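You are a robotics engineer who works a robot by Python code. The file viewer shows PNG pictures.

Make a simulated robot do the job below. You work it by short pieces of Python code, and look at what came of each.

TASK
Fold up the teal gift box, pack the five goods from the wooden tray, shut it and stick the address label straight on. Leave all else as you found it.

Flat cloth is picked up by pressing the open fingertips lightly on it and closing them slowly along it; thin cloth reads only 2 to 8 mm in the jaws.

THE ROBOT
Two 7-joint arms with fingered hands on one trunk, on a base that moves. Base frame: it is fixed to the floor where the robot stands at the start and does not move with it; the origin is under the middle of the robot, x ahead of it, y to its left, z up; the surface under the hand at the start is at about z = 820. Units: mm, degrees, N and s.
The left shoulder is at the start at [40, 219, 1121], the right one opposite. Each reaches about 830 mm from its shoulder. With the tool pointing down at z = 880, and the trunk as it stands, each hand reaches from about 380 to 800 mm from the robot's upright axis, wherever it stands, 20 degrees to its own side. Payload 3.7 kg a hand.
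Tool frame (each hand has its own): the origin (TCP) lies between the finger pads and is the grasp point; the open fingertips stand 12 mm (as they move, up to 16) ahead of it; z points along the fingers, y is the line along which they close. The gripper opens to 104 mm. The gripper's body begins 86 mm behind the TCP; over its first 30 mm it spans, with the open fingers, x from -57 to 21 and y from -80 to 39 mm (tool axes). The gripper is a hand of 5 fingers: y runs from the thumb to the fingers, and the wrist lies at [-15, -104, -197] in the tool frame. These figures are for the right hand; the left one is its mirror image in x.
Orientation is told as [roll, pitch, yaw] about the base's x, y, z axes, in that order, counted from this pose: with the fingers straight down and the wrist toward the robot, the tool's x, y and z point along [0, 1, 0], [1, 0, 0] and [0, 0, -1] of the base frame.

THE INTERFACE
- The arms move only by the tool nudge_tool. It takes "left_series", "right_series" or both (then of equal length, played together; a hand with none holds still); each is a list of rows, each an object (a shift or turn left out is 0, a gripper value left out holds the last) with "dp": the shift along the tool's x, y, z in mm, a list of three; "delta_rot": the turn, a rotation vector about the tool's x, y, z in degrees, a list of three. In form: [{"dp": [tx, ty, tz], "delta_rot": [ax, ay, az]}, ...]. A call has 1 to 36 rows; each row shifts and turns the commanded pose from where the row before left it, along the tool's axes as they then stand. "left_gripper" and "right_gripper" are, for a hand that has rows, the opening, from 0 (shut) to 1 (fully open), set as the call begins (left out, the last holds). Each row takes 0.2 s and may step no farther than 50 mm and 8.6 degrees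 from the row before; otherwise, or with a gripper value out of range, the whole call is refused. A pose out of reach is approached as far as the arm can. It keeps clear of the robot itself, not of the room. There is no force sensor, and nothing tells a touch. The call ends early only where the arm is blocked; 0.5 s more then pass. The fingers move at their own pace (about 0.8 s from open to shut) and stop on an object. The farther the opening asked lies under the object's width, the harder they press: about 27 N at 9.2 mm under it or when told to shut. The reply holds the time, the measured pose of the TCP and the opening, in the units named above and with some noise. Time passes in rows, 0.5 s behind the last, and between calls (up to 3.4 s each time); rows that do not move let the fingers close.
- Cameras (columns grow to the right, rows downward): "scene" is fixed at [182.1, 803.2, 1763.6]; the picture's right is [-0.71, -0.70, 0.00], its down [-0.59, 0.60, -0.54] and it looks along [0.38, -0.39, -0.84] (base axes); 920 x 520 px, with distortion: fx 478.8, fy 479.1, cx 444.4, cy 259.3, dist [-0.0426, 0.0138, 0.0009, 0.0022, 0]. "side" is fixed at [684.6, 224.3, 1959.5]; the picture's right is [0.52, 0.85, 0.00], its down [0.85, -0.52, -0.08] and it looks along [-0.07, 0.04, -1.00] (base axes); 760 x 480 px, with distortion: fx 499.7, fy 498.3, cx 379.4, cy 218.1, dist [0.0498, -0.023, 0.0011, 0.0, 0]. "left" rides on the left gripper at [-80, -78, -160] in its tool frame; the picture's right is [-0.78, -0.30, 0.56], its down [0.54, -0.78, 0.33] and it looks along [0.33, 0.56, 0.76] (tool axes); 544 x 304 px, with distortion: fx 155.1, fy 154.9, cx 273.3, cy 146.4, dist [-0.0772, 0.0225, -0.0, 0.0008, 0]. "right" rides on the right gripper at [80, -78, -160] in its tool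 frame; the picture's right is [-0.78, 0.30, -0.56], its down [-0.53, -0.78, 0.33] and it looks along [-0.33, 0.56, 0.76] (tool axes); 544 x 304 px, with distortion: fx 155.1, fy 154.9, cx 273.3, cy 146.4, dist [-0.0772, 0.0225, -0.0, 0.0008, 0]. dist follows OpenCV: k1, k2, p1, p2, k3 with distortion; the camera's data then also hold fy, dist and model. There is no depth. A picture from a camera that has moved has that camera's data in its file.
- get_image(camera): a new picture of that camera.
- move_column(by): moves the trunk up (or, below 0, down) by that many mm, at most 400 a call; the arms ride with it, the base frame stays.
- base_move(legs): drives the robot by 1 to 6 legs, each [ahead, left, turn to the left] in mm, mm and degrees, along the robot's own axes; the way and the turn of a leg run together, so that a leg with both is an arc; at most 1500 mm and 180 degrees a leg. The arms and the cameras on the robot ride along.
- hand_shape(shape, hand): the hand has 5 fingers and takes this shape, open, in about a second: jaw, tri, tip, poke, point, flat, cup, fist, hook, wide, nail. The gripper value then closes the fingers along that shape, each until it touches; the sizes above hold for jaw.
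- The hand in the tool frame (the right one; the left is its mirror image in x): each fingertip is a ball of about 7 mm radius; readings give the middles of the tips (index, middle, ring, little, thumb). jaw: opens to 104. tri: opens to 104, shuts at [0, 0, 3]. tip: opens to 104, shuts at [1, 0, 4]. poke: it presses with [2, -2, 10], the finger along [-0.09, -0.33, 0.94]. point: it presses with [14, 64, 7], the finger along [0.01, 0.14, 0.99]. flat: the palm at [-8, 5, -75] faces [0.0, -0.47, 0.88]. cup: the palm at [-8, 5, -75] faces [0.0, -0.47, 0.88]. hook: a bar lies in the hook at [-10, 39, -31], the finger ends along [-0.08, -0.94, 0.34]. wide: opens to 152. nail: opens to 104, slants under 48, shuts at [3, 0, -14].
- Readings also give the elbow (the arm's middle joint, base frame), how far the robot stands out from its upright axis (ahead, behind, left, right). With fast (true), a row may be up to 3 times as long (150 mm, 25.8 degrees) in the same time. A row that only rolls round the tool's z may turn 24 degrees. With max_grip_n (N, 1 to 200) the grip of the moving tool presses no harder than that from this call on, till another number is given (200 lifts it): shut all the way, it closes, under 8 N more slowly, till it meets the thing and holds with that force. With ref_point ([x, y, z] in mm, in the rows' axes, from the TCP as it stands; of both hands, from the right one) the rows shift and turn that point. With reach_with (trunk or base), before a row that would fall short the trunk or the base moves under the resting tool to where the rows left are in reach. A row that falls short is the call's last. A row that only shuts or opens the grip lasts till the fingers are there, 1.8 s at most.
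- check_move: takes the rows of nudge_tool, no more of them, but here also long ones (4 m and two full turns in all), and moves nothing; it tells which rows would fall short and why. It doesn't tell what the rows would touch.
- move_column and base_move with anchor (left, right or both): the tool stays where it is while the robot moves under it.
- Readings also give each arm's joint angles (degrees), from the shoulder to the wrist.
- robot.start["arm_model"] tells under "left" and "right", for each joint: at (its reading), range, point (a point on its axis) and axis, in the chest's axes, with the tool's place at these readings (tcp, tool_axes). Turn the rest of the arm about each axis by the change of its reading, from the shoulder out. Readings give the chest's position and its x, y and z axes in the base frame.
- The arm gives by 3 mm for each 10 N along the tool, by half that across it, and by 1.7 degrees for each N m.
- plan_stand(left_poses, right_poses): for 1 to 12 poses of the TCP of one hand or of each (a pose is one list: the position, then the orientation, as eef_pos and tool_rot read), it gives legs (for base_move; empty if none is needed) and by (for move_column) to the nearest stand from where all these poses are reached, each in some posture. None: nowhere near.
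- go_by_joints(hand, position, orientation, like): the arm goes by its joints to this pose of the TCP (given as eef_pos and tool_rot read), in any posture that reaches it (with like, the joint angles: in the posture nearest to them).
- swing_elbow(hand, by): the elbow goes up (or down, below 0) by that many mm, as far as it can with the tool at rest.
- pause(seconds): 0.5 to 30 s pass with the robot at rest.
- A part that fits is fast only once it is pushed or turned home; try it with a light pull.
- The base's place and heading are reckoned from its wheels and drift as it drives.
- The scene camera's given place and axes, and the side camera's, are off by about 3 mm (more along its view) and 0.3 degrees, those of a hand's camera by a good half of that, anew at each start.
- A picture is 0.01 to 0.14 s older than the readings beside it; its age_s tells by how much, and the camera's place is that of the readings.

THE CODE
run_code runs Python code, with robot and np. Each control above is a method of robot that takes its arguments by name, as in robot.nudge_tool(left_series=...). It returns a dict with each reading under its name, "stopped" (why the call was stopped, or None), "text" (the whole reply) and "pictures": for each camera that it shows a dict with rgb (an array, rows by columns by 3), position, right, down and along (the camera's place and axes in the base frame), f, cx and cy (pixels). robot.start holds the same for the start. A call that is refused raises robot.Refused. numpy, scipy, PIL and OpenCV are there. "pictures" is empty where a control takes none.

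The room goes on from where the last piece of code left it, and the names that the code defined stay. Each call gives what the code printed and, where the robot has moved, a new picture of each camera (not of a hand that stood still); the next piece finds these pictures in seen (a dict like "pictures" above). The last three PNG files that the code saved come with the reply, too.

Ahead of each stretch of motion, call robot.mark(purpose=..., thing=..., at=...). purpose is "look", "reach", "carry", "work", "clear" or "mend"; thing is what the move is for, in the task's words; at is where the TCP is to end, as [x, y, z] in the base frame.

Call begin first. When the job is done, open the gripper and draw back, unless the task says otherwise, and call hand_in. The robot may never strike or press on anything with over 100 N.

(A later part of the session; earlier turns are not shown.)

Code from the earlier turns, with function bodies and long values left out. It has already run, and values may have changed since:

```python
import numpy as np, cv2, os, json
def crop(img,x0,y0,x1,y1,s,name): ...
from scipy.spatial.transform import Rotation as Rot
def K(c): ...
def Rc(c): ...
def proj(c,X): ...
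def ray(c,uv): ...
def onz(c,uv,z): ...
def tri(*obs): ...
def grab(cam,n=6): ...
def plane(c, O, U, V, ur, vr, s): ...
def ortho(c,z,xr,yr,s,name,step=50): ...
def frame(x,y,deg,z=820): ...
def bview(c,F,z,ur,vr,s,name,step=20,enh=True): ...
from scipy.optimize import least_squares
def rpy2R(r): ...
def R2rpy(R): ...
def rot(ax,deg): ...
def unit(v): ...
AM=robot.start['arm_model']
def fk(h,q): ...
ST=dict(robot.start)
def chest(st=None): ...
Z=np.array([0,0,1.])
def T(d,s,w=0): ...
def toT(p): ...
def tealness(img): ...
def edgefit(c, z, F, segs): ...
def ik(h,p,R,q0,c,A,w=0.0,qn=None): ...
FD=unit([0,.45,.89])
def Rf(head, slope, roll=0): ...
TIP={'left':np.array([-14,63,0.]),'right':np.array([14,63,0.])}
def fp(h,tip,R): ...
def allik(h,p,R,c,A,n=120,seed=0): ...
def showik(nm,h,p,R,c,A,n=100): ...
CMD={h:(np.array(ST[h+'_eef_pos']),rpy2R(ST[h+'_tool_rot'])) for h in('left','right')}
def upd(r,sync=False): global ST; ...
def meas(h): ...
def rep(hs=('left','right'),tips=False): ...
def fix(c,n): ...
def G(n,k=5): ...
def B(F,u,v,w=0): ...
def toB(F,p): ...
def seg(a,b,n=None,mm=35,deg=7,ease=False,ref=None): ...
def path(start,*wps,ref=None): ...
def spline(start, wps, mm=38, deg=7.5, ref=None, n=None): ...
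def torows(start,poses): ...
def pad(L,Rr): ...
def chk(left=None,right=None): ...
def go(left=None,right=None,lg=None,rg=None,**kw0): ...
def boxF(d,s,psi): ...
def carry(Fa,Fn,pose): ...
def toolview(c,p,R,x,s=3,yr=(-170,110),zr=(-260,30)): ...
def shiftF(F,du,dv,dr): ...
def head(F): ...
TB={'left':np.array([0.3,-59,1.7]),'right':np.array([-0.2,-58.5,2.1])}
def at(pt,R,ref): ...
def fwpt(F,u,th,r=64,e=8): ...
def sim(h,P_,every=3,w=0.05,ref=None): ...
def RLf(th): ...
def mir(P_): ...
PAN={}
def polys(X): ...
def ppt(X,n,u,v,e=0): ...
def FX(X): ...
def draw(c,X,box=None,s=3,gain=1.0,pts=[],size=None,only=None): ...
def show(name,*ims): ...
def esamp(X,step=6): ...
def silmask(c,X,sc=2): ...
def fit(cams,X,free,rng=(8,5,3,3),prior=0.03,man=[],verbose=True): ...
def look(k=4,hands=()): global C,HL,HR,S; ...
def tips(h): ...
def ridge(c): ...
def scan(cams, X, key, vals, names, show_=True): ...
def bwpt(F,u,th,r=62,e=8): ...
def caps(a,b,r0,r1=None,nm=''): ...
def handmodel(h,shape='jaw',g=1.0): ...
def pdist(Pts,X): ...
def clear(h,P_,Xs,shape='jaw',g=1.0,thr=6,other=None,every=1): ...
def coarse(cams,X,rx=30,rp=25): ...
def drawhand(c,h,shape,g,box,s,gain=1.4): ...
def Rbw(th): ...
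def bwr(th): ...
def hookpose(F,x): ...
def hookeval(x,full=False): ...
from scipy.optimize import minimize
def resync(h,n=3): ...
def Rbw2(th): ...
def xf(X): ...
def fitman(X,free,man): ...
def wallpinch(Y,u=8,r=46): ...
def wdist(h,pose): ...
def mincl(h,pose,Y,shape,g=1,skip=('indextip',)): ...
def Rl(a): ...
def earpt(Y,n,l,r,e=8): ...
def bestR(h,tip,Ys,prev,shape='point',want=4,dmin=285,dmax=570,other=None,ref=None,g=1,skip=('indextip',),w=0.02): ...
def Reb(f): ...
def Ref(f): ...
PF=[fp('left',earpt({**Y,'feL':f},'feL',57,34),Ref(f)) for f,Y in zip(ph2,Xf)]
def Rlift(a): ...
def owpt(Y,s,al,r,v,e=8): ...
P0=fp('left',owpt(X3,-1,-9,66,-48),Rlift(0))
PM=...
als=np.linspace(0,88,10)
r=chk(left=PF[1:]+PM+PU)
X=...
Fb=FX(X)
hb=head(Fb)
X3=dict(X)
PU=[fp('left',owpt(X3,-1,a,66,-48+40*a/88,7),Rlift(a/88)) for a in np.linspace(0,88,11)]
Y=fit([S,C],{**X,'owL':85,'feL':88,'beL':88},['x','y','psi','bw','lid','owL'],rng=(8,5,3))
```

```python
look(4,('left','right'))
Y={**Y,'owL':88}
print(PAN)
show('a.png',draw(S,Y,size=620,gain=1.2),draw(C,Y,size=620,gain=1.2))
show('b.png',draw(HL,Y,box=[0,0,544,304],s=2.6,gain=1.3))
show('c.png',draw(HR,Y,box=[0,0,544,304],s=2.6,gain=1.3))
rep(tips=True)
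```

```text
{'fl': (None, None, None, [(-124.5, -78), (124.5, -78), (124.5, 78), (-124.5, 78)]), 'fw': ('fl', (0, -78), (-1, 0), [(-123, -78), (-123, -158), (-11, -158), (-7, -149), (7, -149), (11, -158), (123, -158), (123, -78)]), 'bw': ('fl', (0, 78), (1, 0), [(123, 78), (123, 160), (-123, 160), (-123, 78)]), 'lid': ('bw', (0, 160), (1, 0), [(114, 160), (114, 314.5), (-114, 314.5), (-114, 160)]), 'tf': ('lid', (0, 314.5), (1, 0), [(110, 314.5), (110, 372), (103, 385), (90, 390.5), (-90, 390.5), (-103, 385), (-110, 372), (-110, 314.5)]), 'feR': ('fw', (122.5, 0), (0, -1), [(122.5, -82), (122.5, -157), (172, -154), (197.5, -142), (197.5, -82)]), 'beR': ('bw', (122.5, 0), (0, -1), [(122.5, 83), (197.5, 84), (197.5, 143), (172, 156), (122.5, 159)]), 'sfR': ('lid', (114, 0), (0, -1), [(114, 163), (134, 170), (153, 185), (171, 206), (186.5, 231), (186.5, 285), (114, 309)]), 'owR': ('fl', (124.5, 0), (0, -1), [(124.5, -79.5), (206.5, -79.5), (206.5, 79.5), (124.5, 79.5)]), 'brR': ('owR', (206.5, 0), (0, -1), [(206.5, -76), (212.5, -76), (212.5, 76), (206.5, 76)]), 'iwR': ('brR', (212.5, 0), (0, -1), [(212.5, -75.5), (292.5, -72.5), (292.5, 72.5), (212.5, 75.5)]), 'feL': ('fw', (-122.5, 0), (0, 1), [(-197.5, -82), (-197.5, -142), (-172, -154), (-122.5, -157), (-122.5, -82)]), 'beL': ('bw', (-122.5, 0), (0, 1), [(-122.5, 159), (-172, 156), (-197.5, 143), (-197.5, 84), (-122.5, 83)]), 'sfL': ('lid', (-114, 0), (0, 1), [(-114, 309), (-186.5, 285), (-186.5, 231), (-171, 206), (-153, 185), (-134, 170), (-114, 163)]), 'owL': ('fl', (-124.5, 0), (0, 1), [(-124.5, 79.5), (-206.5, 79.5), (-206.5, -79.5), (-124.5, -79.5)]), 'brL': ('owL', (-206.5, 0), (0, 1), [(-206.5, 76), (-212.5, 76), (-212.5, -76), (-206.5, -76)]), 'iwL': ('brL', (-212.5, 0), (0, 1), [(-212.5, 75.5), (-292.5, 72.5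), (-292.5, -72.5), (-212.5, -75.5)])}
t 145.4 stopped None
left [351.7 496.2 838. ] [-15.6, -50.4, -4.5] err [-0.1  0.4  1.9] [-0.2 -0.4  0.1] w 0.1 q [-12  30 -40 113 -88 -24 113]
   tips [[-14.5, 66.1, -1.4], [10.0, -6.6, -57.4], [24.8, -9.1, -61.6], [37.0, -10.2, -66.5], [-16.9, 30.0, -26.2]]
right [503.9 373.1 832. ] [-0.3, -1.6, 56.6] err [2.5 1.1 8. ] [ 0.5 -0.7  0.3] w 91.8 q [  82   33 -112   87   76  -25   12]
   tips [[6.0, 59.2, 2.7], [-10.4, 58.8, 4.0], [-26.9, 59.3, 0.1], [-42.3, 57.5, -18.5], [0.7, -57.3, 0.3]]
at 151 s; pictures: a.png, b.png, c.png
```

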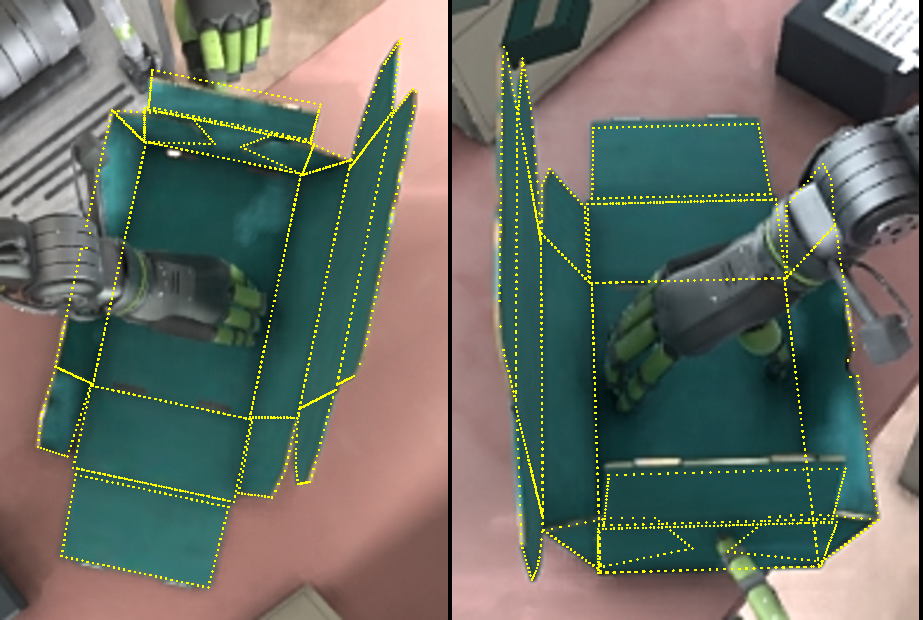

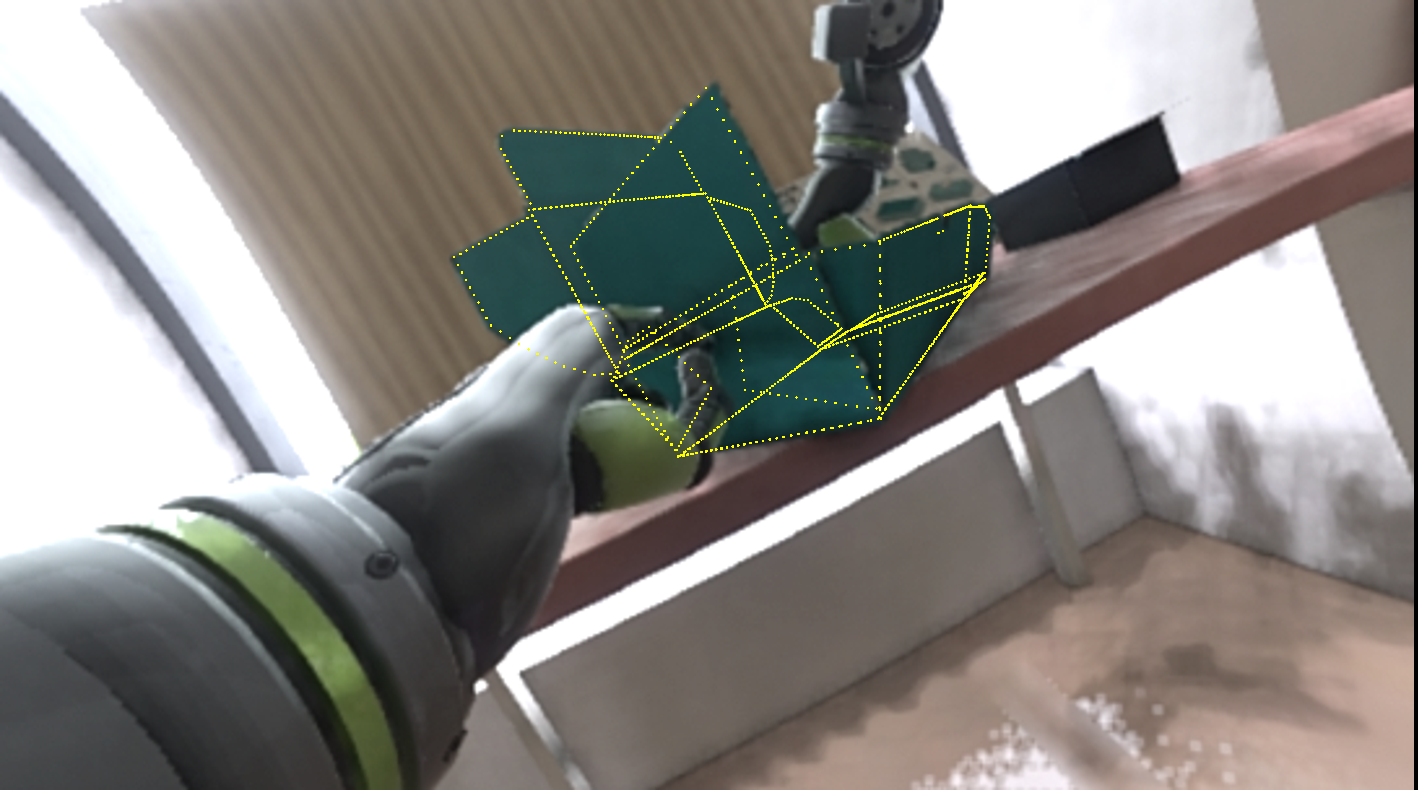

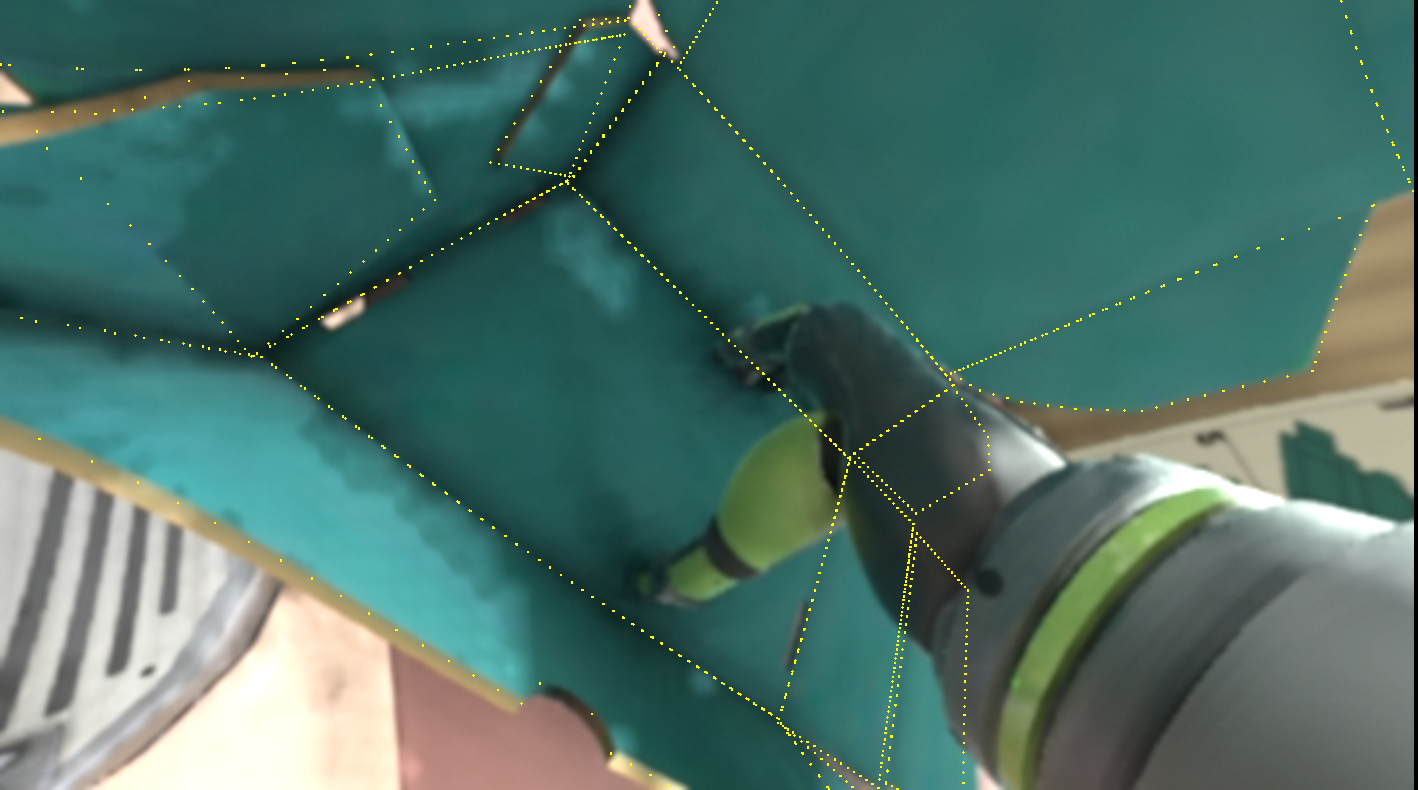

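```python
print(hb,Fb,FD)
Fb=FX(Y);hb=head(Fb);U_,V_=Fb[1],Fb[2]
def RL(F,yaw,pitch,roll):
    # left handshake pose: z=+u,y=+v; yaw CCW, pitch down, roll = fingers lower than thumb
    U,V=F[1],F[2];R=np.c_[-Z,V,U]
    return rot(Z,yaw)@rot(V,pitch)@rot(U,-roll)@R
R_=RL(Fb,0,20,20);print(np.round(np.array([U_,V_,Z])@R_,2))
def st(phi,ow=90,fw=90,bw=90,lam=None,base=None):
    Q={**(base or Y),'owL':ow,'brL':phi/2,'iwL':phi/2,'fw':fw,'bw':bw,'feL':min(90,max(70,ow)),'beL':min(90,max(70,ow))}
    if lam is None:
        h=6*np.cos(np.radians(phi/2))+80*np.cos(np.radians(phi));lam=min(28,np.degrees(np.arctan2(4.5,max(h,.1))))
    Q['lid']=min(24 if bw<80 else 28,90+lam-bw);return Q
def iwpt(Q,s,d,v,e=8):
    return ppt(Q,'iwR' if s>0 else 'iwL',s*(212.5+d),v,-e)
def dists(h,pose,Q,shape='jaw',g=1.):
    A,nm=handmodel(h,shape,g);W=pose[0]+A[:,:3]@pose[1].T;D=pdist(W,Q);return {k:v-A[:,3] for k,v in D.items()},nm,W,A
def Lsolve(Q,d,x0,gap=0.5,g=1.,onouter=False,wv=0.002,v0=-20):
    A,nm=handmodel('left','jaw',g);tb=A[nm=='thumbtip'][0,:3];fing=np.isin(nm,['indextip','middletip','ringtip','index','middle','ring'])
    def pose(x):
        R=RL(Fb,*x[:3]);pt=owpt(Q,-1,Q['owL'],d,x[3]) if onouter else iwpt(Q,-1,d,x[3]);return pt-R@tb,R
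    def ev(x):
        P_=pose(x);D,_,W,_=dists('left',P_,Q,g=g);pen=0;worst=(99,'')
        for k,v in D.items():
            m=np.ones(len(v),bool);want=np.full(len(v),4.)
            if k in('iwL','brL','owL'):m&=nm!='thumbtip';want[nm=='thumb']=0
            if k=='bw':want[fing]=gap
            if k in('beL','owL','lid'):want[fing]=2
            pen+=np.sum(np.maximum(0,want-v)[m]**2);i=np.where(m,v-want,99).argmin()
            if (v-want)[i]<worst[0]:worst=((v-want)[i],nm[i]+'-'+k)
        Rb,tb_=xf(Q)['bw'];q=(W-tb_)@Rb;mt=q[nm=='middletip'][0]
        dd=(-q[:,2]-1-A[:,3]);ins=fing&(q[:,0]>-123)&(q[:,1]<160)
        c=dd[ins].min() if ins.any() else -mt[2]-8
        return pen,worst,c,mt,P_
    def f(x):
        pen,w,c,mt,P_=ev(x)
        return pen+(c-gap)**2+max(0,-108-mt[0])**2+max(0,mt[1]-150)**2+max(0,120-mt[1])**2*.3+0.01*np.sum((x[:3]-np.array(x0[:3]))**2)+wv*(x[3]-v0)**2
    x0=np.array(x0,float);r=minimize(f,x0,method='Nelder-Mead',options=dict(initial_simplex=np.vstack([x0,x0+np.diag([8,8,8,8])]),maxfev=260))
    pen,w,c,mt,P_=ev(r.x);print('d',d,'x',np.round(r.x),'pen',round(pen,1),round(w[0],1),w[1],'gap',round(c,1),'mid',np.round([mt[0],mt[1]-78]),'wd',round(wdist('left',P_)));return r.x,P_
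x=[-15,0,30,-20]
for phi,d in((0,40),(30,38),(60,32),(80,25),(90,22),(100,20),(110,20)):
    print(phi,end=' ');x,P_=Lsolve(st(phi),d,x)
```

```text
46.22552315372018 (array([490.32039034, 392.42439812, 820.        ]), array([ 0.72206848, -0.69182159,  0.        ]), array([0.69182159, 0.72206848, 0.        ])) [0.         0.45121994 0.89241278]
[[-0.32 -0.12  0.94]
 [-0.34  0.94 -0.  ]
 [-0.88 -0.32 -0.34]]
0 d 40 x [-17.   7.  26.  -6.] pen 0.1 -0.3 ring-owL gap 0.8 mid [-108.   66.] wd 353
30 d 38 x [-23.   0.  21.  -5.] pen 1.3 -1.1 littletip-bw gap 1.6 mid [-67.  72.] wd 398
60 d 32 x [-24.  -2.  19.  -6.] pen 0.8 -0.9 littletip-bw gap 1.5 mid [-51.  61.] wd 420
80 d 25 x [-21.   1.  15. -13.] pen 0.4 -0.6 littletip-bw gap 1.1 mid [-56.  57.] wd 415
90 d 22 x [-21.   6.  16. -15.] pen 0.3 -0.4 littletip-bw gap 1.0 mid [-60.  52.] wd 406
100 d 20 x [-18.  15.  20. -14.] pen 3.3 -1.1 littletip-bw gap 2.0 mid [-76.  41.] wd 382
110 d 20 x [ -4.  24.  19. -16.] pen 6.2 -1.2 ring-owL gap 1.9 mid [-108.   41.] wd 353
at 151 s; pictures: none, as the robot has not moved
```

```python
Q0={**Y,'owL':45,'feL':70,'beL':72,'fw':68,'brL':0,'iwL':0}
Ls=[];Qs=[]
for al in(78,66,55,46,40):
    Ls.append(fp('left',owpt(Y,-1,al,66,-8),Rlift(al/88)));Qs.append({**Q0,'owL':max(al,45)})
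Rm=Rf(hb-68,4,-45)
print('roll test',[ (r,round(np.degrees((Rot.from_matrix(Rf(hb-81,11,r))*Rot.from_matrix(RL(Fb,-17,0,24)).inv()).magnitude()))) for r in(-120,-105,-90,90,105,120)])
tipE=B(Fb,-272,15,48)
L2=spline(Ls[-1],[fp('left',B(Fb,-222,-5,38),Rf(hb-60,3,-22)),fp('left',tipE,Rm)],mm=25,ref=TIP['left'])
LL=Ls+L2;clear('left',LL,Qs+[Q0]*len(L2),'point',thr=8)
clear('left',LL[-1:],Q0,'jaw',1,thr=25)
Rpre=RL(Fb,-17,-2,24)
pre=at(iwpt({**Q0,'owL':38},-1,40,22),Rpre,TB['left'])
L3=spline(LL[-1],[at(B(Fb,-262,22,70),Rpre,TB['left']),pre],mm=25)
clear('left',L3,Q0,'jaw',1,thr=12)
print(len(LL),len(L3));sim('left',LL+L3,every=2)
```

```text
roll test [(-120, 9), (-105, 7), (-90, 21), (90, 159), (105, 144), (120, 129)]
l 0 indextip-owL -0
l 1 indextip-owL -0
l 2 indextip-owL 0; index-brL 7
l 3 indextip-owL 0; index-brL 6; index-iwL 8
l 4 indextip-owL 6
l 3 ringtip-table 8
l 4 ringtip-table -0
l 5 littletip-table -7
l 6 little-table -8
l 7 little-table -9
l 8 ring-table -9
l 9 little-table -10
l 10 palm-table -13
11 11
0 [-14  30 -41 111 -95 -28 119] 0.0 elbow [-426.  404.  111.] pt [-26. 105.  12.]
2 [ -15   29  -46  106 -106  -41  129] 0.0 elbow [-430.  399.  109.] pt [-39. 117.  -4.]
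4 [ -13   28  -50  100 -110  -51  133] 0.0 elbow [-426.  391.  104.] pt [-44. 123. -19.]
6 [ -12   39  -56  102 -110  -53  151] 0.0 elbow [-414.  443.  133.] pt [-69. 147. -18.]
8 [ -10   47  -61  105 -108  -56  166] 0.0 elbow [-403.  476.  159.] pt [-87. 167. -12.]
10 [ 12  56 -91 107 -97 -70 172] 22.2 elbow [-332.  510.  200.] pt [-98. 186.   0.]
12 [ 19  62 -95 110 -92 -66 172] 75.9 elbow [-320.  527.  229.] pt [-84. 206.  13.]
14 [ 17  66 -87 112 -90 -55 172] 131.7 elbow [-328.  538.  247.] pt [-64. 216.  24.]
16 [ 15  68 -78 111 -90 -44 172] 190.7 elbow [-332.  544.  257.] pt [-42. 220.  33.]
18 [ 23  69 -79 108 -91 -36 172] 260.6 elbow [-318.  546.  268.] pt [-17. 219.  41.]
20 [ 42  68 -95 104 -91 -33 172] 327.6 elbow [-281.  543.  285.] pt [ 12. 212.  48.]
21 [ 30  64 -79 104 -89 -26 172] 304.4 elbow [-290.  534.  256.] pt [ 25. 193.  50.]
at 151 s; pictures: none, as the robot has not moved
```

```python
print(AM['left']['range'],AM['right']['range'])
c,A_=chest()
def allik(h,pose,n=60,seed=0):
    rg=np.random.default_rng(seed);lo,hi=np.array(AM[h]['range']).T;out=[]
    for i in range(n):
        q,e,el=ik(h,*pose,lo+(hi-lo)*rg.random(7),c,A_,0.02)
        if e<1:out.append((q,el))
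    out.sort(key=lambda t:(np.sign(t[0][5]),t[1][2]))
    for q,el in out[::max(1,len(out)//12)]:print(np.round(q).astype(int),np.round(toT(el)))
for yaw,pit,ro,phi,d,v in((-17,5,24,0,40,-6),(-17,8,17,90,22,-15)):
    P_=at(iwpt(st(phi),-1,d,v),RL(Fb,yaw,pit,ro),TB['left']);print(phi);allik('left',P_)
```

```text
[[-66.0, 170.0], [-23.0, 147.0], [-147.0, 147.0], [2.0, 144.0], [-164.0, 164.0], [-115.0, 115.0], [-172.0, 172.0]] [[-66.0, 170.0], [-23.0, 147.0], [-147.0, 147.0], [2.0, 144.0], [-164.0, 164.0], [-115.0, 115.0], [-172.0, 172.0]]
0
[ -6 -13   6 116  38 -56  56] [-383.  189.   77.]
[ -4 -22  13 116  38 -62  46] [-373.  139.   92.]
[ 16  44 -49 116  -6 -29 157] [-291.  466.  163.]
[ 24  48 -60 116 -15 -30 171] [-269.  480.  187.]
[ 24  48 -60 116 -15 -30 172] [-269.  481.  187.]
[  37   51  -75  116  -24  -33 -172] [-241.  491.  219.]
[  81   44 -131  116  -38  -51 -130] [-138.  465.  337.]
[  -6    4   -6  116 -144   45 -106] [-384.  275.   70.]
[  -4   15  -14  116 -149   38  -90] [-372.  335.   80.]
[  -4  -22   13  116 -142   62 -134] [-373.  139.   92.]
[  -4  -23   14  116 -142   62 -134] [-373.  138.   93.]
[   3   31  -29  116 -164   30  -60] [-339.  412.  112.]
[   3   31  -29  116 -164   30  -60] [-339.  412.  112.]
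[ 25  48 -61 116 164  30  -7] [-267.  481.  189.]
[ 26  48 -61 116 164  30  -7] [-267.  482.  189.]
[  61   51 -106  116  146   41   32] [-186.  491.  281.]
90
[ -5 -16   4 108  38 -47  44] [-377.  171.   82.]
[ -4 -23   9 108  38 -51  36] [-372.  137.   93.]
[ -4 -23   9 108  38 -51  36] [-372.  137.   93.]
[ 27  40 -64 108 -25 -31 171] [-249.  449.  167.]
[ 27  40 -64 108 -25 -31 171] [-249.  449.  167.]
[  41   44  -82  108  -33  -36 -170] [-212.  461.  205.]
[  82   31 -138  108  -37  -59 -128] [-98. 407. 337.]
[  -2   10  -17  108 -153   31  -99] [-361.  304.   74.]
[   1   15  -23  108 -159   29  -88] [-351.  333.   80.]
[   2   19  -26  108 -164   27  -79] [-342.  352.   86.]
[   2   19  -26  108 -164   27  -79] [-342.  352.   86.]
[  -4  -22    9  108 -142   51 -144] [-372.  138.   93.]
[  -4  -22    9  108 -142   51 -144] [-372.  138.   93.]
[ 18  36 -52 108 164  27 -25] [-278.  431.  139.]
[ 25  40 -61 108 157  30 -13] [-257.  445.  159.]
[  58   43 -104  108  143   44   27] [-166.  458.  255.]
at 151 s; pictures: none, as the robot has not moved
```

```python
R0=CMD['left'][1]
L1=spline(CMD['left'],[fp('left',B(Fb,-200,-4,76),Rf(hb-72,13,-18)),fp('left',B(Fb,-292,30,84),Rf(hb-84,14,-45))],mm=24,ref=TIP['left'])
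def flapfor(pose,shape='point'):
    for al in np.arange(44,92,1.):
        Q={**Q0,'owL':al};D,nm,W,A=dists('left',pose,Q,shape)
        R,t=xf(Q)['owL'];q=(W-t)@R;m=(q[:,0]<-124.5)&(q[:,0]>-297)&(abs(q[:,1])<80)
        if not m.any() or (q[m,2]+A[m,3]+1).max()<0:return al,(nm[m][(q[m,2]+A[m,3]).argmax()] if m.any() else '')
    return 92,''
print([flapfor(p) for p in L1])
clear('left',L1,Q0,'point',thr=0) if 0 else None
print('jaw at end');clear('left',L1[-1:],Q0,'jaw',1,thr=20)
Rpre=RL(Fb,-17,8,8)
pre=at(iwpt({**Q0,'owL':38},-1,42,12),Rpre,TB['left'])
L3=spline(L1[-1],[at(B(Fb,-275,8,72),RL(Fb,-20,10,0),TB['left']),pre],mm=25)
clear('left',L3,Q0,'jaw',1,thr=12)
L4=[at(iwpt({**Q0,'owL':al},-1,41,12+ (al-38)/52*14),RL(Fb,-17,8-3*(al-38)/52,8+16*(al-38)/52),TB['left']) for al in np.linspace(44,90,8)]
print(len(L1),len(L3));sim('left',L1+L3+L4,every=2,w=0.0)
chk(L1+L3+L4)
```

```text
[(np.float64(72.0), np.str_('indextip')), (np.float64(58.0), np.str_('indextip')), (np.float64(49.0), np.str_('indextip')), (np.float64(44.0), np.str_('indextip')), (np.float64(44.0), np.str_('indextip')), (np.float64(44.0), np.str_('indextip')), (np.float64(44.0), '')]
jaw at end
l 7 little-table 11
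7 8
0 [-15  35 -40 115 -90 -23 120] 0.0 elbow [-424.  430.  126.] pt [-34. 114.  20.]
2 [-18  47 -39 119 -99 -24 142] 0.0 elbow [-426.  482.  169.] pt [-62. 150.  26.]
4 [ -19   61  -42  120 -106  -30  170] 0.0 elbow [-412.  528.  227.] pt [-88. 187.  34.]
6 [  40   77 -112  118 -102  -52  172] 71.7 elbow [-320.  561.  313.] pt [-107.  228.   43.]
8 [  70   71 -142  118  -92  -58  172] 115.5 elbow [-269.  552.  334.] pt [-77. 225.  60.]
10 [  67   71 -132  116  -89  -52  172] 165.8 elbow [-271.  552.  330.] pt [-45. 222.  70.]
12 [  54   71 -111  112  -88  -43  172] 215.1 elbow [-281.  551.  312.] pt [-12. 218.  73.]
14 [-11  46 -26 113 -45  -5 172] 0.2 elbow [-396.  480.  163.] pt [ 20. 191.  67.]
16 [ -1  51 -36 115 -35 -13 172] 0.1 elbow [-360.  498.  181.] pt [ 34. 179.  84.]
18 [  9  53 -45 116 -26 -19 171] 0.0 elbow [-325.  503.  192.] pt [ 52. 163.  98.]
20 [ 19  52 -53 115 -17 -22 170] 0.0 elbow [-294.  497.  195.] pt [ 71. 144. 105.]
22 [ 26  49 -58 112 -10 -25 168] 0.0 elbow [-266.  484.  193.] pt [ 91. 124. 107.]
left hand would fall short: row 6, 7, 8, 9, 10, 12 (row 6: joint 7 at its end (1 is at the shoulder); short by 10.0 mm and 3.0 degrees; another posture of the arm reaches the last pose; with reach_with the robot looks for a place from which the rows are in reach)
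left fingertips at the last pose, as now bent (base frame): [[513.0, 565.0, 914.0], [421.0, 578.0, 925.0], [411.0, 579.0, 913.0], [404.0, 581.0, 903.0], [476.0, 573.0, 933.0]]
at 153 s; pictures: scene, left, side
```

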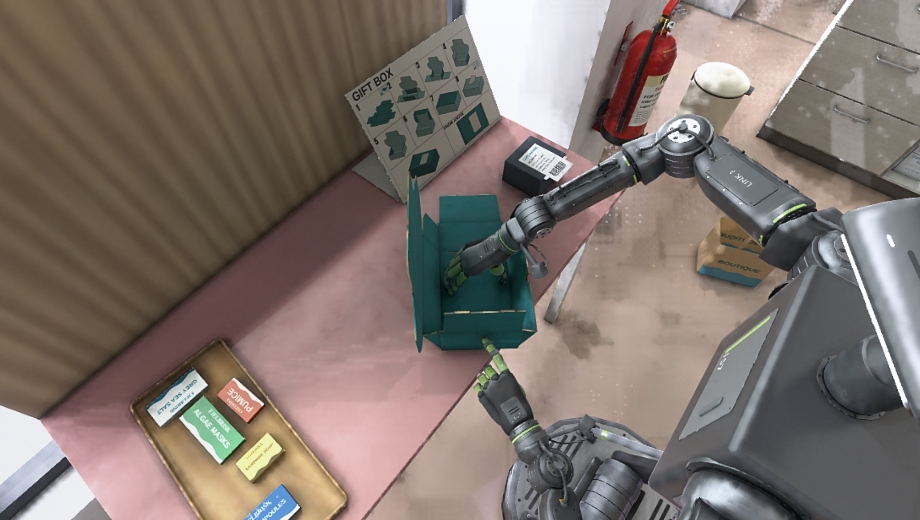

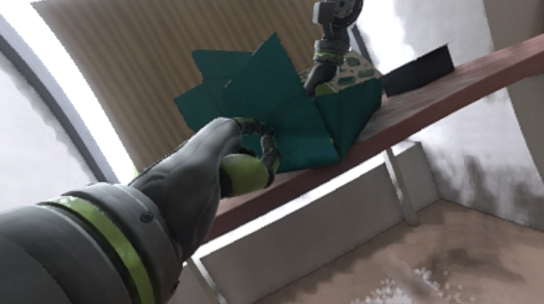

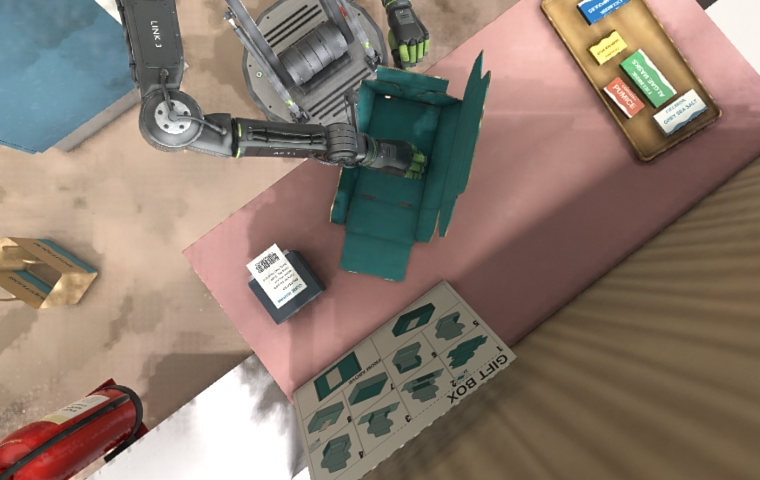

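```python
def fkw(h,q):
    c,A=chest();P_,R_,pts,axs=fk(h,np.array(q,float));return c+A@P_,A@R_
def ikel(h,pose,q0,elz,n=25):
    # IK with the elbow height near elz (table frame)
    c,A=chest();lo,hi=np.array(AM[h]['range']).T;pl=A.T@(pose[0]-c);Rl=A.T@pose[1]
    def res(q):
        P_,R_,pts,axs=fk(h,q);return np.r_[pl-P_,200*Rot.from_matrix(Rl@R_.T).as_rotvec(),0.05*((A@pts[3]+c)[2]-820-elz),0.003*(q-q0)]
    s=least_squares(res,np.clip(q0,lo+1,hi-1),bounds=(lo,hi));return s.x,np.linalg.norm(s.fun[:6])
L1=spline(CMD['left'],[fp('left',B(Fb,-200,-8,76),Rf(hb-68,15,-12)),fp('left',B(Fb,-268,5,82),Rf(hb-76,19,-25))],mm=24,ref=TIP['left'])
print([flapfor(p) for p in L1]);clear('left',L1[-1:],Q0,'jaw',1,thr=20)
sim('left',L1,every=1,w=0)
qa,e=ikel('left',L1[-1],np.array(ST['left_joint angles']),115);print(qa.round(),e)
qb,e=ikel('left',pre,np.array([-10,30,-25,118,0,-30,120.]),90);print(qb.round(),e)
J=[fkw('left',qa+(qb-qa)*t) for t in np.linspace(0,1,13)[1:]]
for p,R in J[::2]:print(np.round(toB(Fb,p+R@TB['left'])),np.round(toB(Fb,p+R@np.array([-6,59,3]))))
clear('left',J,Q0,'jaw',1,thr=12)
r=chk(L1+J+L4)
```

```text
[(np.float64(72.0), np.str_('indextip')), (np.float64(59.0), np.str_('indextip')), (np.float64(49.0), np.str_('indextip')), (np.float64(44.0), np.str_('indextip')), (np.float64(44.0), np.str_('indextip')), (np.float64(44.0), np.str_('indextip'))]
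0 [-15  34 -39 116 -86 -23 114] 0.0 elbow [-428.  426.  124.] pt [-35. 114.  20.]
1 [-18  39 -38 119 -87 -23 117] 0.0 elbow [-437.  447.  141.] pt [-50. 132.  24.]
2 [-21  44 -36 122 -88 -24 122] 0.0 elbow [-443.  468.  161.] pt [-64. 150.  27.]
3 [-24  50 -34 124 -90 -23 131] 0.0 elbow [-445.  492.  186.] pt [-79. 168.  31.]
4 [-27  56 -33 125 -94 -24 143] 0.0 elbow [-441.  515.  215.] pt [-92. 186.  34.]
5 [-29  64 -32 126 -99 -27 157] 0.0 elbow [-431.  537.  249.] pt [-105.  206.   37.]
[ -40.   50.  -14.  126. -121.  -12.  172.] 0.595478331017583
[-18.  15.   3. 113.  73. -30.  32.] 0.0014868791767120445
[-333.  -22.    5.] [-273.   47.   80.]
[-324.   24.    6.] [-286.  114.   73.]
[-318.   50.   -2.] [-299.  156.   47.]
[-303.   52.   -9.] [-293.  167.   16.]
[-276.   36.    2.] [-262.  154.    4.]
[-244.   18.   44.] [-217.  132.   33.]
l 5 littletip-table -0
l 6 little-table -8
l 7 little-table -9
l 8 little-table -9
l 9 little-table -10
l 10 little-table -9
l 11 little-table 11
every row is in reach
left fingertips at the last pose, as now bent (base frame): [[513.0, 564.0, 914.0], [421.0, 577.0, 925.0], [411.0, 579.0, 913.0], [403.0, 581.0, 903.0], [476.0, 573.0, 933.0]]
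at 155 s; pictures: scene, left, side
```

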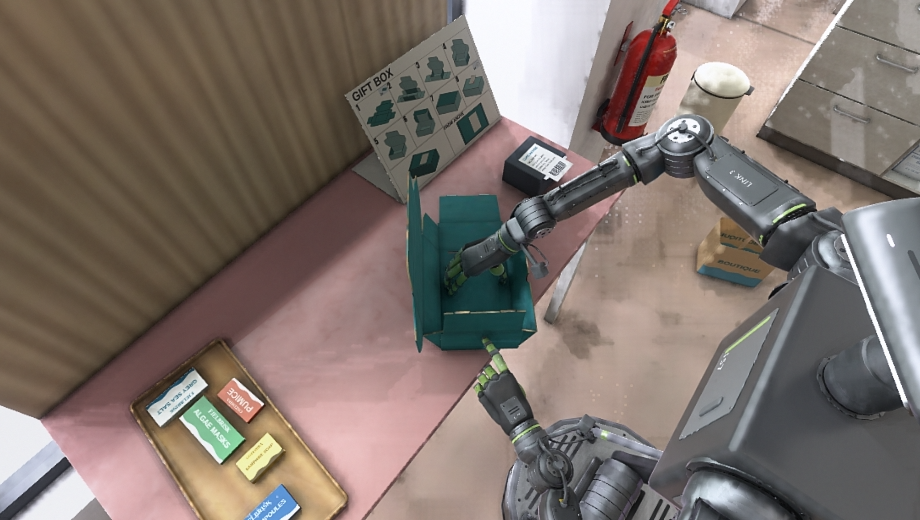

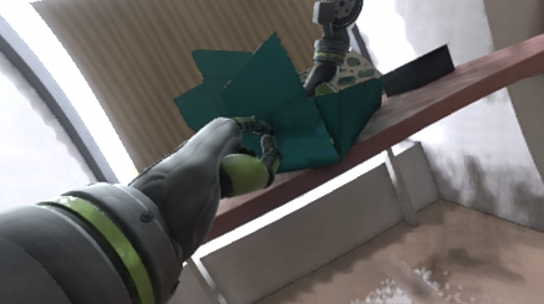

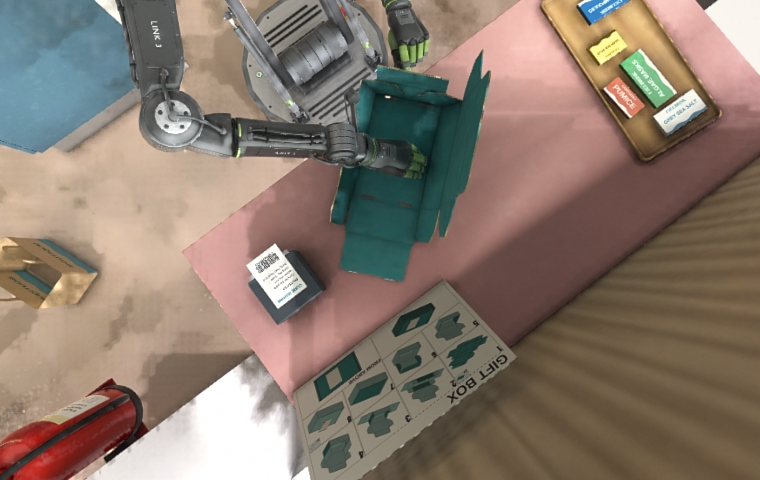

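```python
L1=spline(CMD['left'],[fp('left',B(Fb,-198,-14,78),Rf(hb-70,17,-10)),fp('left',B(Fb,-264,-14,84),Rf(hb-81,24,-16))],mm=24,ref=TIP['left'])
print([flapfor(p) for p in L1]);clear('left',L1[-1:],Q0,'jaw',1,thr=20)
print(np.round(toB(Fb,L1[-1][0]+L1[-1][1]@TB['left'])))
J=spline(L1[-1],[at(B(Fb,-300,-8,42),Rf(hb-88,24,-55),TB['left']),at(B(Fb,-272,6,74),Rf(hb-85,18,-88),TB['left']),pre],mm=25)
clear('left',J,Q0,'jaw',1,thr=12)
print(len(L1),len(J));sim('left',L1+J+L4,every=2,w=0)
r=chk(L1+J+L4)
```

```text
[(np.float64(73.0), np.str_('indextip')), (np.float64(60.0), np.str_('indextip')), (np.float64(51.0), np.str_('indextip')), (np.float64(44.0), np.str_('indextip')), (np.float64(44.0), np.str_('indextip')), (np.float64(44.0), np.str_('indextip'))]
[-354.  -45.    6.]
l 2 index-iwL 11
l 3 index-iwL 7
l 4 index-iwL 9
l 5 indextip-iwL 11
l 11 little-table 11
6 12
0 [-15  35 -39 117 -83 -22 111] 0.0 elbow [-427.  428.  125.] pt [-35. 114.  22.]
2 [-21  45 -35 124 -80 -21 113] 0.0 elbow [-441.  475.  166.] pt [-67. 149.  31.]
4 [-29  58 -28 128 -85 -16 130] 0.0 elbow [-442.  521.  225.] pt [-98. 185.  39.]
6 [-30  65 -23 128 -90 -12 150] 0.0 elbow [-427.  541.  255.] pt [-93. 204.  47.]
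8 [-20  64 -26 124 -73  -7 151] 0.0 elbow [-405.  540.  246.] pt [-61. 205.  54.]
10 [-12  65 -30 121 -61  -5 157] 0.0 elbow [-384.  541.  246.] pt [-38. 207.  59.]
12 [-12  63 -29 119 -54  -4 164] 0.0 elbow [-386.  536.  237.] pt [-26. 210.  64.]
14 [-12  62 -28 118 -48  -4 170] 0.0 elbow [-389.  531.  228.] pt [-17. 213.  67.]
16 [-12  54 -26 115 -43  -5 172] 0.2 elbow [-395.  509.  195.] pt [  3. 206.  68.]
18 [ -6  49 -31 114 -40  -9 172] 0.2 elbow [-379.  490.  172.] pt [ 27. 185.  75.]
20 [  4  53 -41 115 -31 -16 172] 0.0 elbow [-342.  502.  187.] pt [ 43. 171.  91.]
22 [ 14  53 -49 115 -21 -21 170] 0.0 elbow [-309.  501.  194.] pt [ 61. 154. 102.]
24 [ 23  51 -55 113 -13 -24 169] 0.0 elbow [-279.  492.  195.] pt [ 81. 134. 107.]
25 [ 26  49 -58 112 -10 -25 168] 0.0 elbow [-266.  484.  193.] pt [ 91. 124. 107.]
every row is in reach
left fingertips at the last pose, as now bent (base frame): [[513.0, 565.0, 914.0], [421.0, 578.0, 925.0], [411.0, 579.0, 913.0], [403.0, 581.0, 903.0], [476.0, 573.0, 933.0]]
at 157 s; pictures: scene, left, side
```

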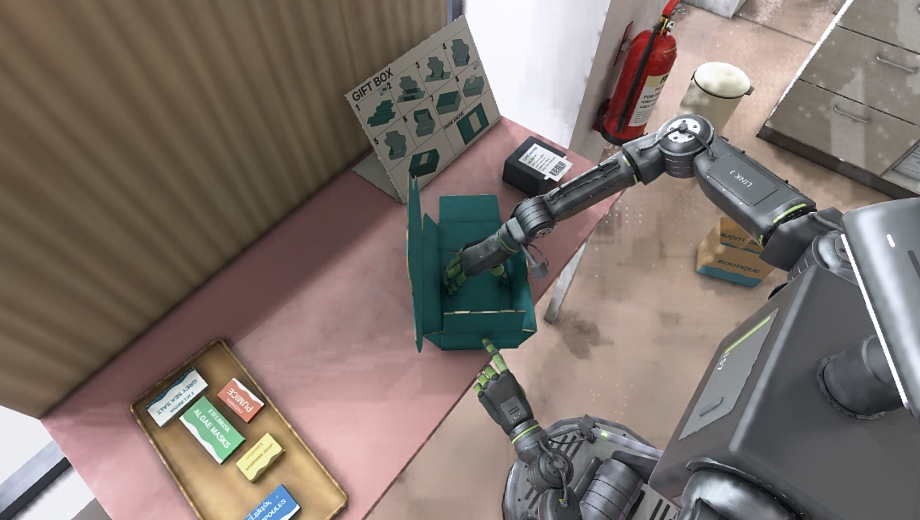

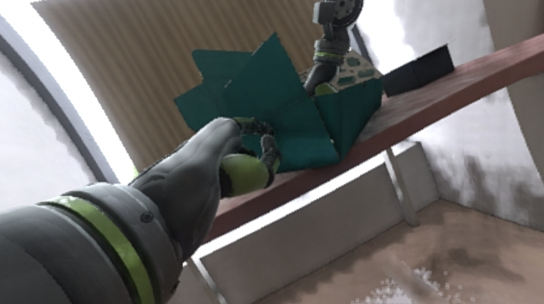

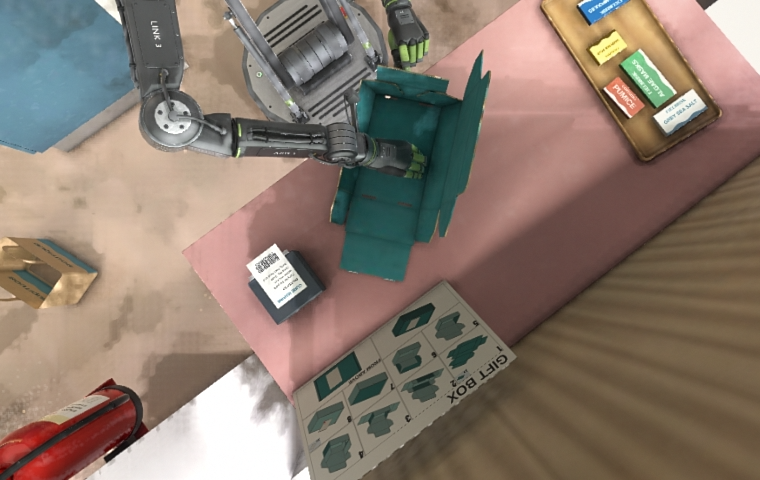

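```python
L1=spline(CMD['left'],[fp('left',B(Fb,-198,-14,74),Rf(hb-70,16,-10)),fp('left',B(Fb,-266,-14,78),Rf(hb-81,23,-16))],mm=22,ref=TIP['left'])
robot.mark(purpose='clear',thing='left side wall of the gift box',at=[float(x) for x in L1[-1][0]])
go(left=L1)
upd(robot.hand_shape(shape='jaw',hand='left'))
rep(tips=True);look(3)
Y=fit([S,C],{**Q0,'owL':46},['x','y','psi','owL','bw','lid','fw'])
show('a.png',draw(S,Y,size=620,gain=1.2),draw(C,Y,size=620,gain=1.2))
```

```text
t 160.7 stopped None
left [246.7 591.2 855.6] [-18.7, -38.0, -16.5] err [-0.5 -1.  -0.2] [-0.  -0.2  0.1] w 96.0 q [-28  68 -32 128 -99 -21 150]
   tips [[-5.7, 57.8, 1.8], [11.4, 55.1, 5.0], [27.4, 48.8, 2.1], [42.9, 47.8, -13.3], [-1.5, -55.9, 3.2]]
right [503.8 374.4 833. ] [-0.4, -1.7, 56.6] err [2.4 2.4 9. ] [ 0.5 -0.8  0.3] w 91.8 q [  82   33 -112   87   76  -25   12]
   tips [[6.0, 59.2, 2.7], [-10.4, 58.8, 4.0], [-26.9, 59.3, 0.1], [-42.3, 57.5, -18.5], [0.7, -57.3, 0.3]]
{'x': (490.4, 0.1), 'y': (392.4, 0.1), 'psi': (46.2, 0.0), 'owL': (48.9, 0.1), 'bw': (62.5, 0.2), 'lid': (23.8, 0.3), 'fw': (68.7, 0.2)} n [232, 242] med 0.23 table [109.1 -18.7]
at 161 s; pictures: scene, left, side, a.png
```

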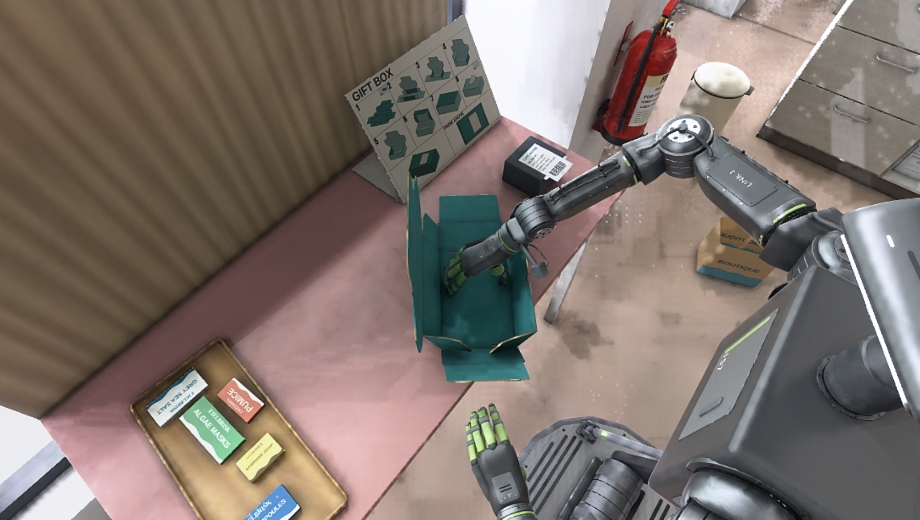

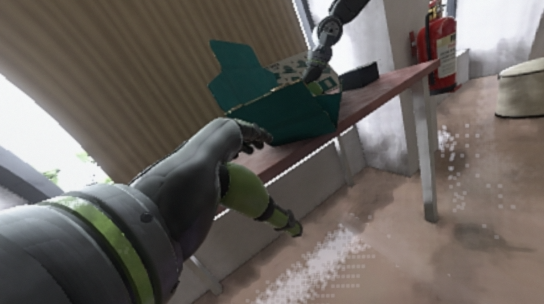

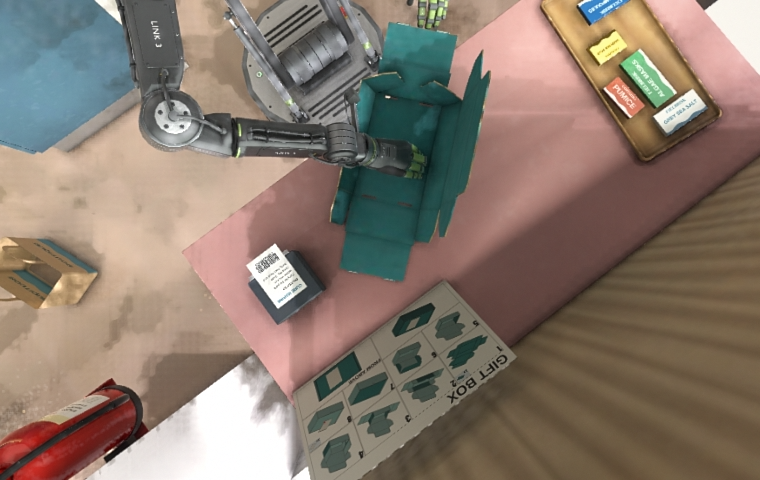

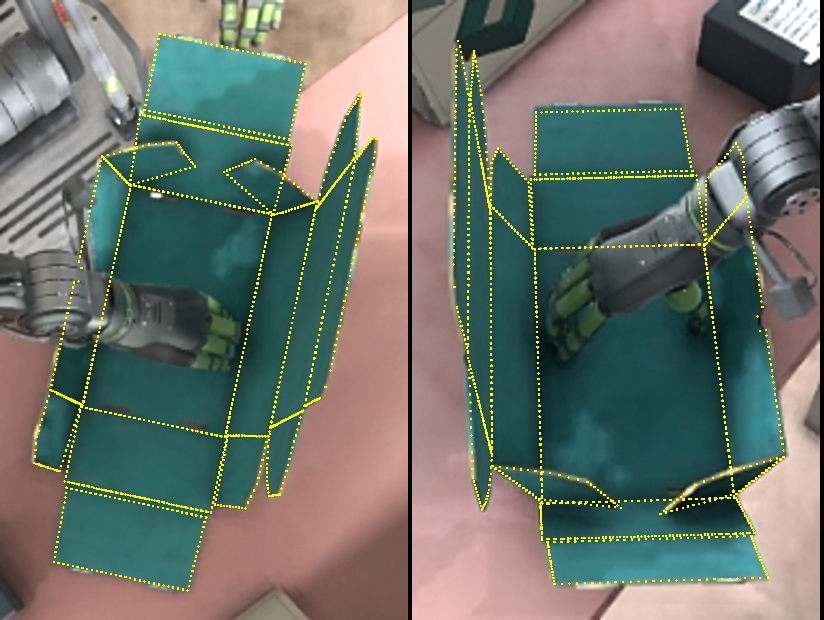

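```python
Fb=FX(Y);hb=head(Fb);U_,V_=Fb[1],Fb[2];Q0=dict(Y)
pp,Rp=wallpinch(Y,-3,46);zt=Rp[:,2]
RR=spline(CMD['right'],[(B(Fb,20,-12,48),CMD['right'][1]),(B(Fb,8,-75,108),rot(U_,12)@rot(Z,-6)@CMD['right'][1]),(pp-zt*58,Rp),(pp,Rp)],mm=24)
print(len(RR),np.round(np.degrees((Rot.from_matrix(Rp)*Rot.from_matrix(rot(U_,12)@rot(Z,-6)@CMD['right'][1]).inv()).as_rotvec())))
pre=at(iwpt({**Q0,'owL':44},-1,42,14),RL(Fb,-17,8,10),TB['left'])
J=spline(CMD['left'],[at(B(Fb,-300,-8,44),Rf(hb-88,24,-55),TB['left']),at(B(Fb,-268,6,78),Rf(hb-85,18,-88),TB['left']),pre],n=len(RR))
clear('right',RR,Q0,'jaw',[.8,.55]+[.42]*20,thr=8,other=(J,'jaw',1))
clear('left',J,Q0,'jaw',1,thr=10)
sim('right',RR,every=4)
r=robot.check_move(left_series=torows(CMD['left'],J),right_series=torows(CMD['right'],RR));print(r['text'][:300])
```

```text
11 [ 7. -5. -4.]
0 [  83   34 -110   88   76  -28   11] 0.0 elbow [-103. -343.  346.] pt [117. -41.  26.]
4 [  82   49 -101  109   57  -33   29] 0.0 elbow [-154. -408.  354.] pt [ 79. -61.  99.]
8 [ 58  64 -88 125  18 -28  54] 0.0 elbow [-240. -457.  304.] pt [ 20. -90.  83.]
10 [ 52  58 -86 117  12 -26  56] 0.0 elbow [-227. -440.  275.] pt [ 35. -78.  44.]
every row is in reach
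left fingertips at the last pose, as now bent (base frame): [[441.0, 616.0, 891.0], [438.0, 615.0, 874.0], [432.0, 619.0, 858.0], [416.0, 631.0, 847.0], [338.0, 556.0, 906.0]]
right fingertips at the last pose, as now bent (base frame): [[457.0, 370.0, 883.0], [469.0, 359.0, 88
at 164 s; pictures: scene, side
```

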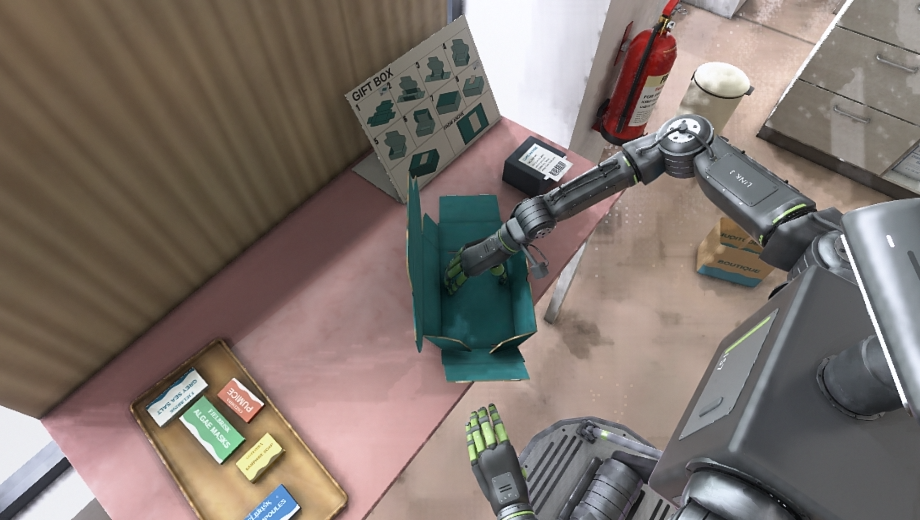

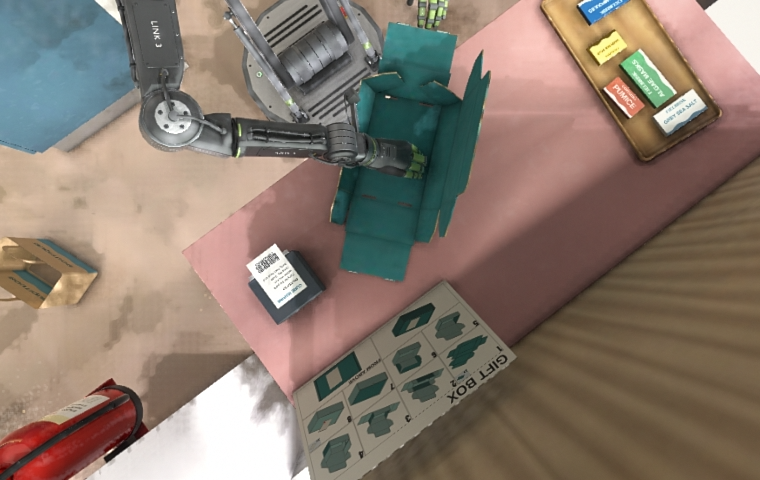

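```python
RR=spline(CMD['right'],[(B(Fb,20,-12,48),CMD['right'][1]),(B(Fb,8,-75,108),rot(U_,12)@rot(Z,-6)@CMD['right'][1]),(pp-zt*58,Rp),(pp,Rp)],n=12)
J=spline(CMD['left'],[at(B(Fb,-300,-8,44),Rf(hb-88,24,-55),TB['left']),at(B(Fb,-268,6,78),Rf(hb-85,18,-88),TB['left']),pre],n=12)
robot.mark(purpose='reach',thing='front wall and left side wall of the gift box',at=[float(x) for x in pp])
go(J,RR,lg=1.0,rg=0.42)
go(right=[CMD['right']],rg=0.0)
rep(tips=True);look(3,('left','right'))
Y=fit([S,C],Y,['x','y','psi','owL','bw','lid','fw'])
show('a.png',draw(S,Y,size=620,gain=1.2),draw(C,Y,size=620,gain=1.2))
```

```text
t 170.6 stopped None
left [387.7 588.2 895.3] [-81.9, 9.9, 30.8] err [-0.2 -0.1 -0.6] [-0.  -0.   0.2] w 99.1 q [ -8  47 -27 115 -23  -9 153]
   tips [[-5.7, 57.8, 1.8], [11.1, 59.1, 3.3], [28.1, 58.8, 0.5], [42.6, 54.2, -16.2], [-0.3, -59.8, 2.0]]
right [422.5 327.4 864.2] [-0.2, -21.6, 46.3] err [-0.3  1.3  0.3] [ 0.1 -0.3 -0. ] w 0.2 q [ 57  58 -92 118   7 -26  63]
   tips [[10.8, 4.4, 2.4], [-9.9, 3.3, 3.1], [-26.1, 3.2, -1.1], [-43.5, 3.0, -12.7], [2.9, -8.3, 1.9]]
{'x': (491.7, 0.1), 'y': (390.7, 0.1), 'psi': (42.6, 0.0), 'owL': (48.2, 0.1), 'bw': (62.3, 0.2), 'lid': (23.4, 0.3), 'fw': (69.1, 0.2)} n [236, 258] med 0.27 table [110.2 -20.5]
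at 171 s; pictures: scene, right, left, side, a.png
```

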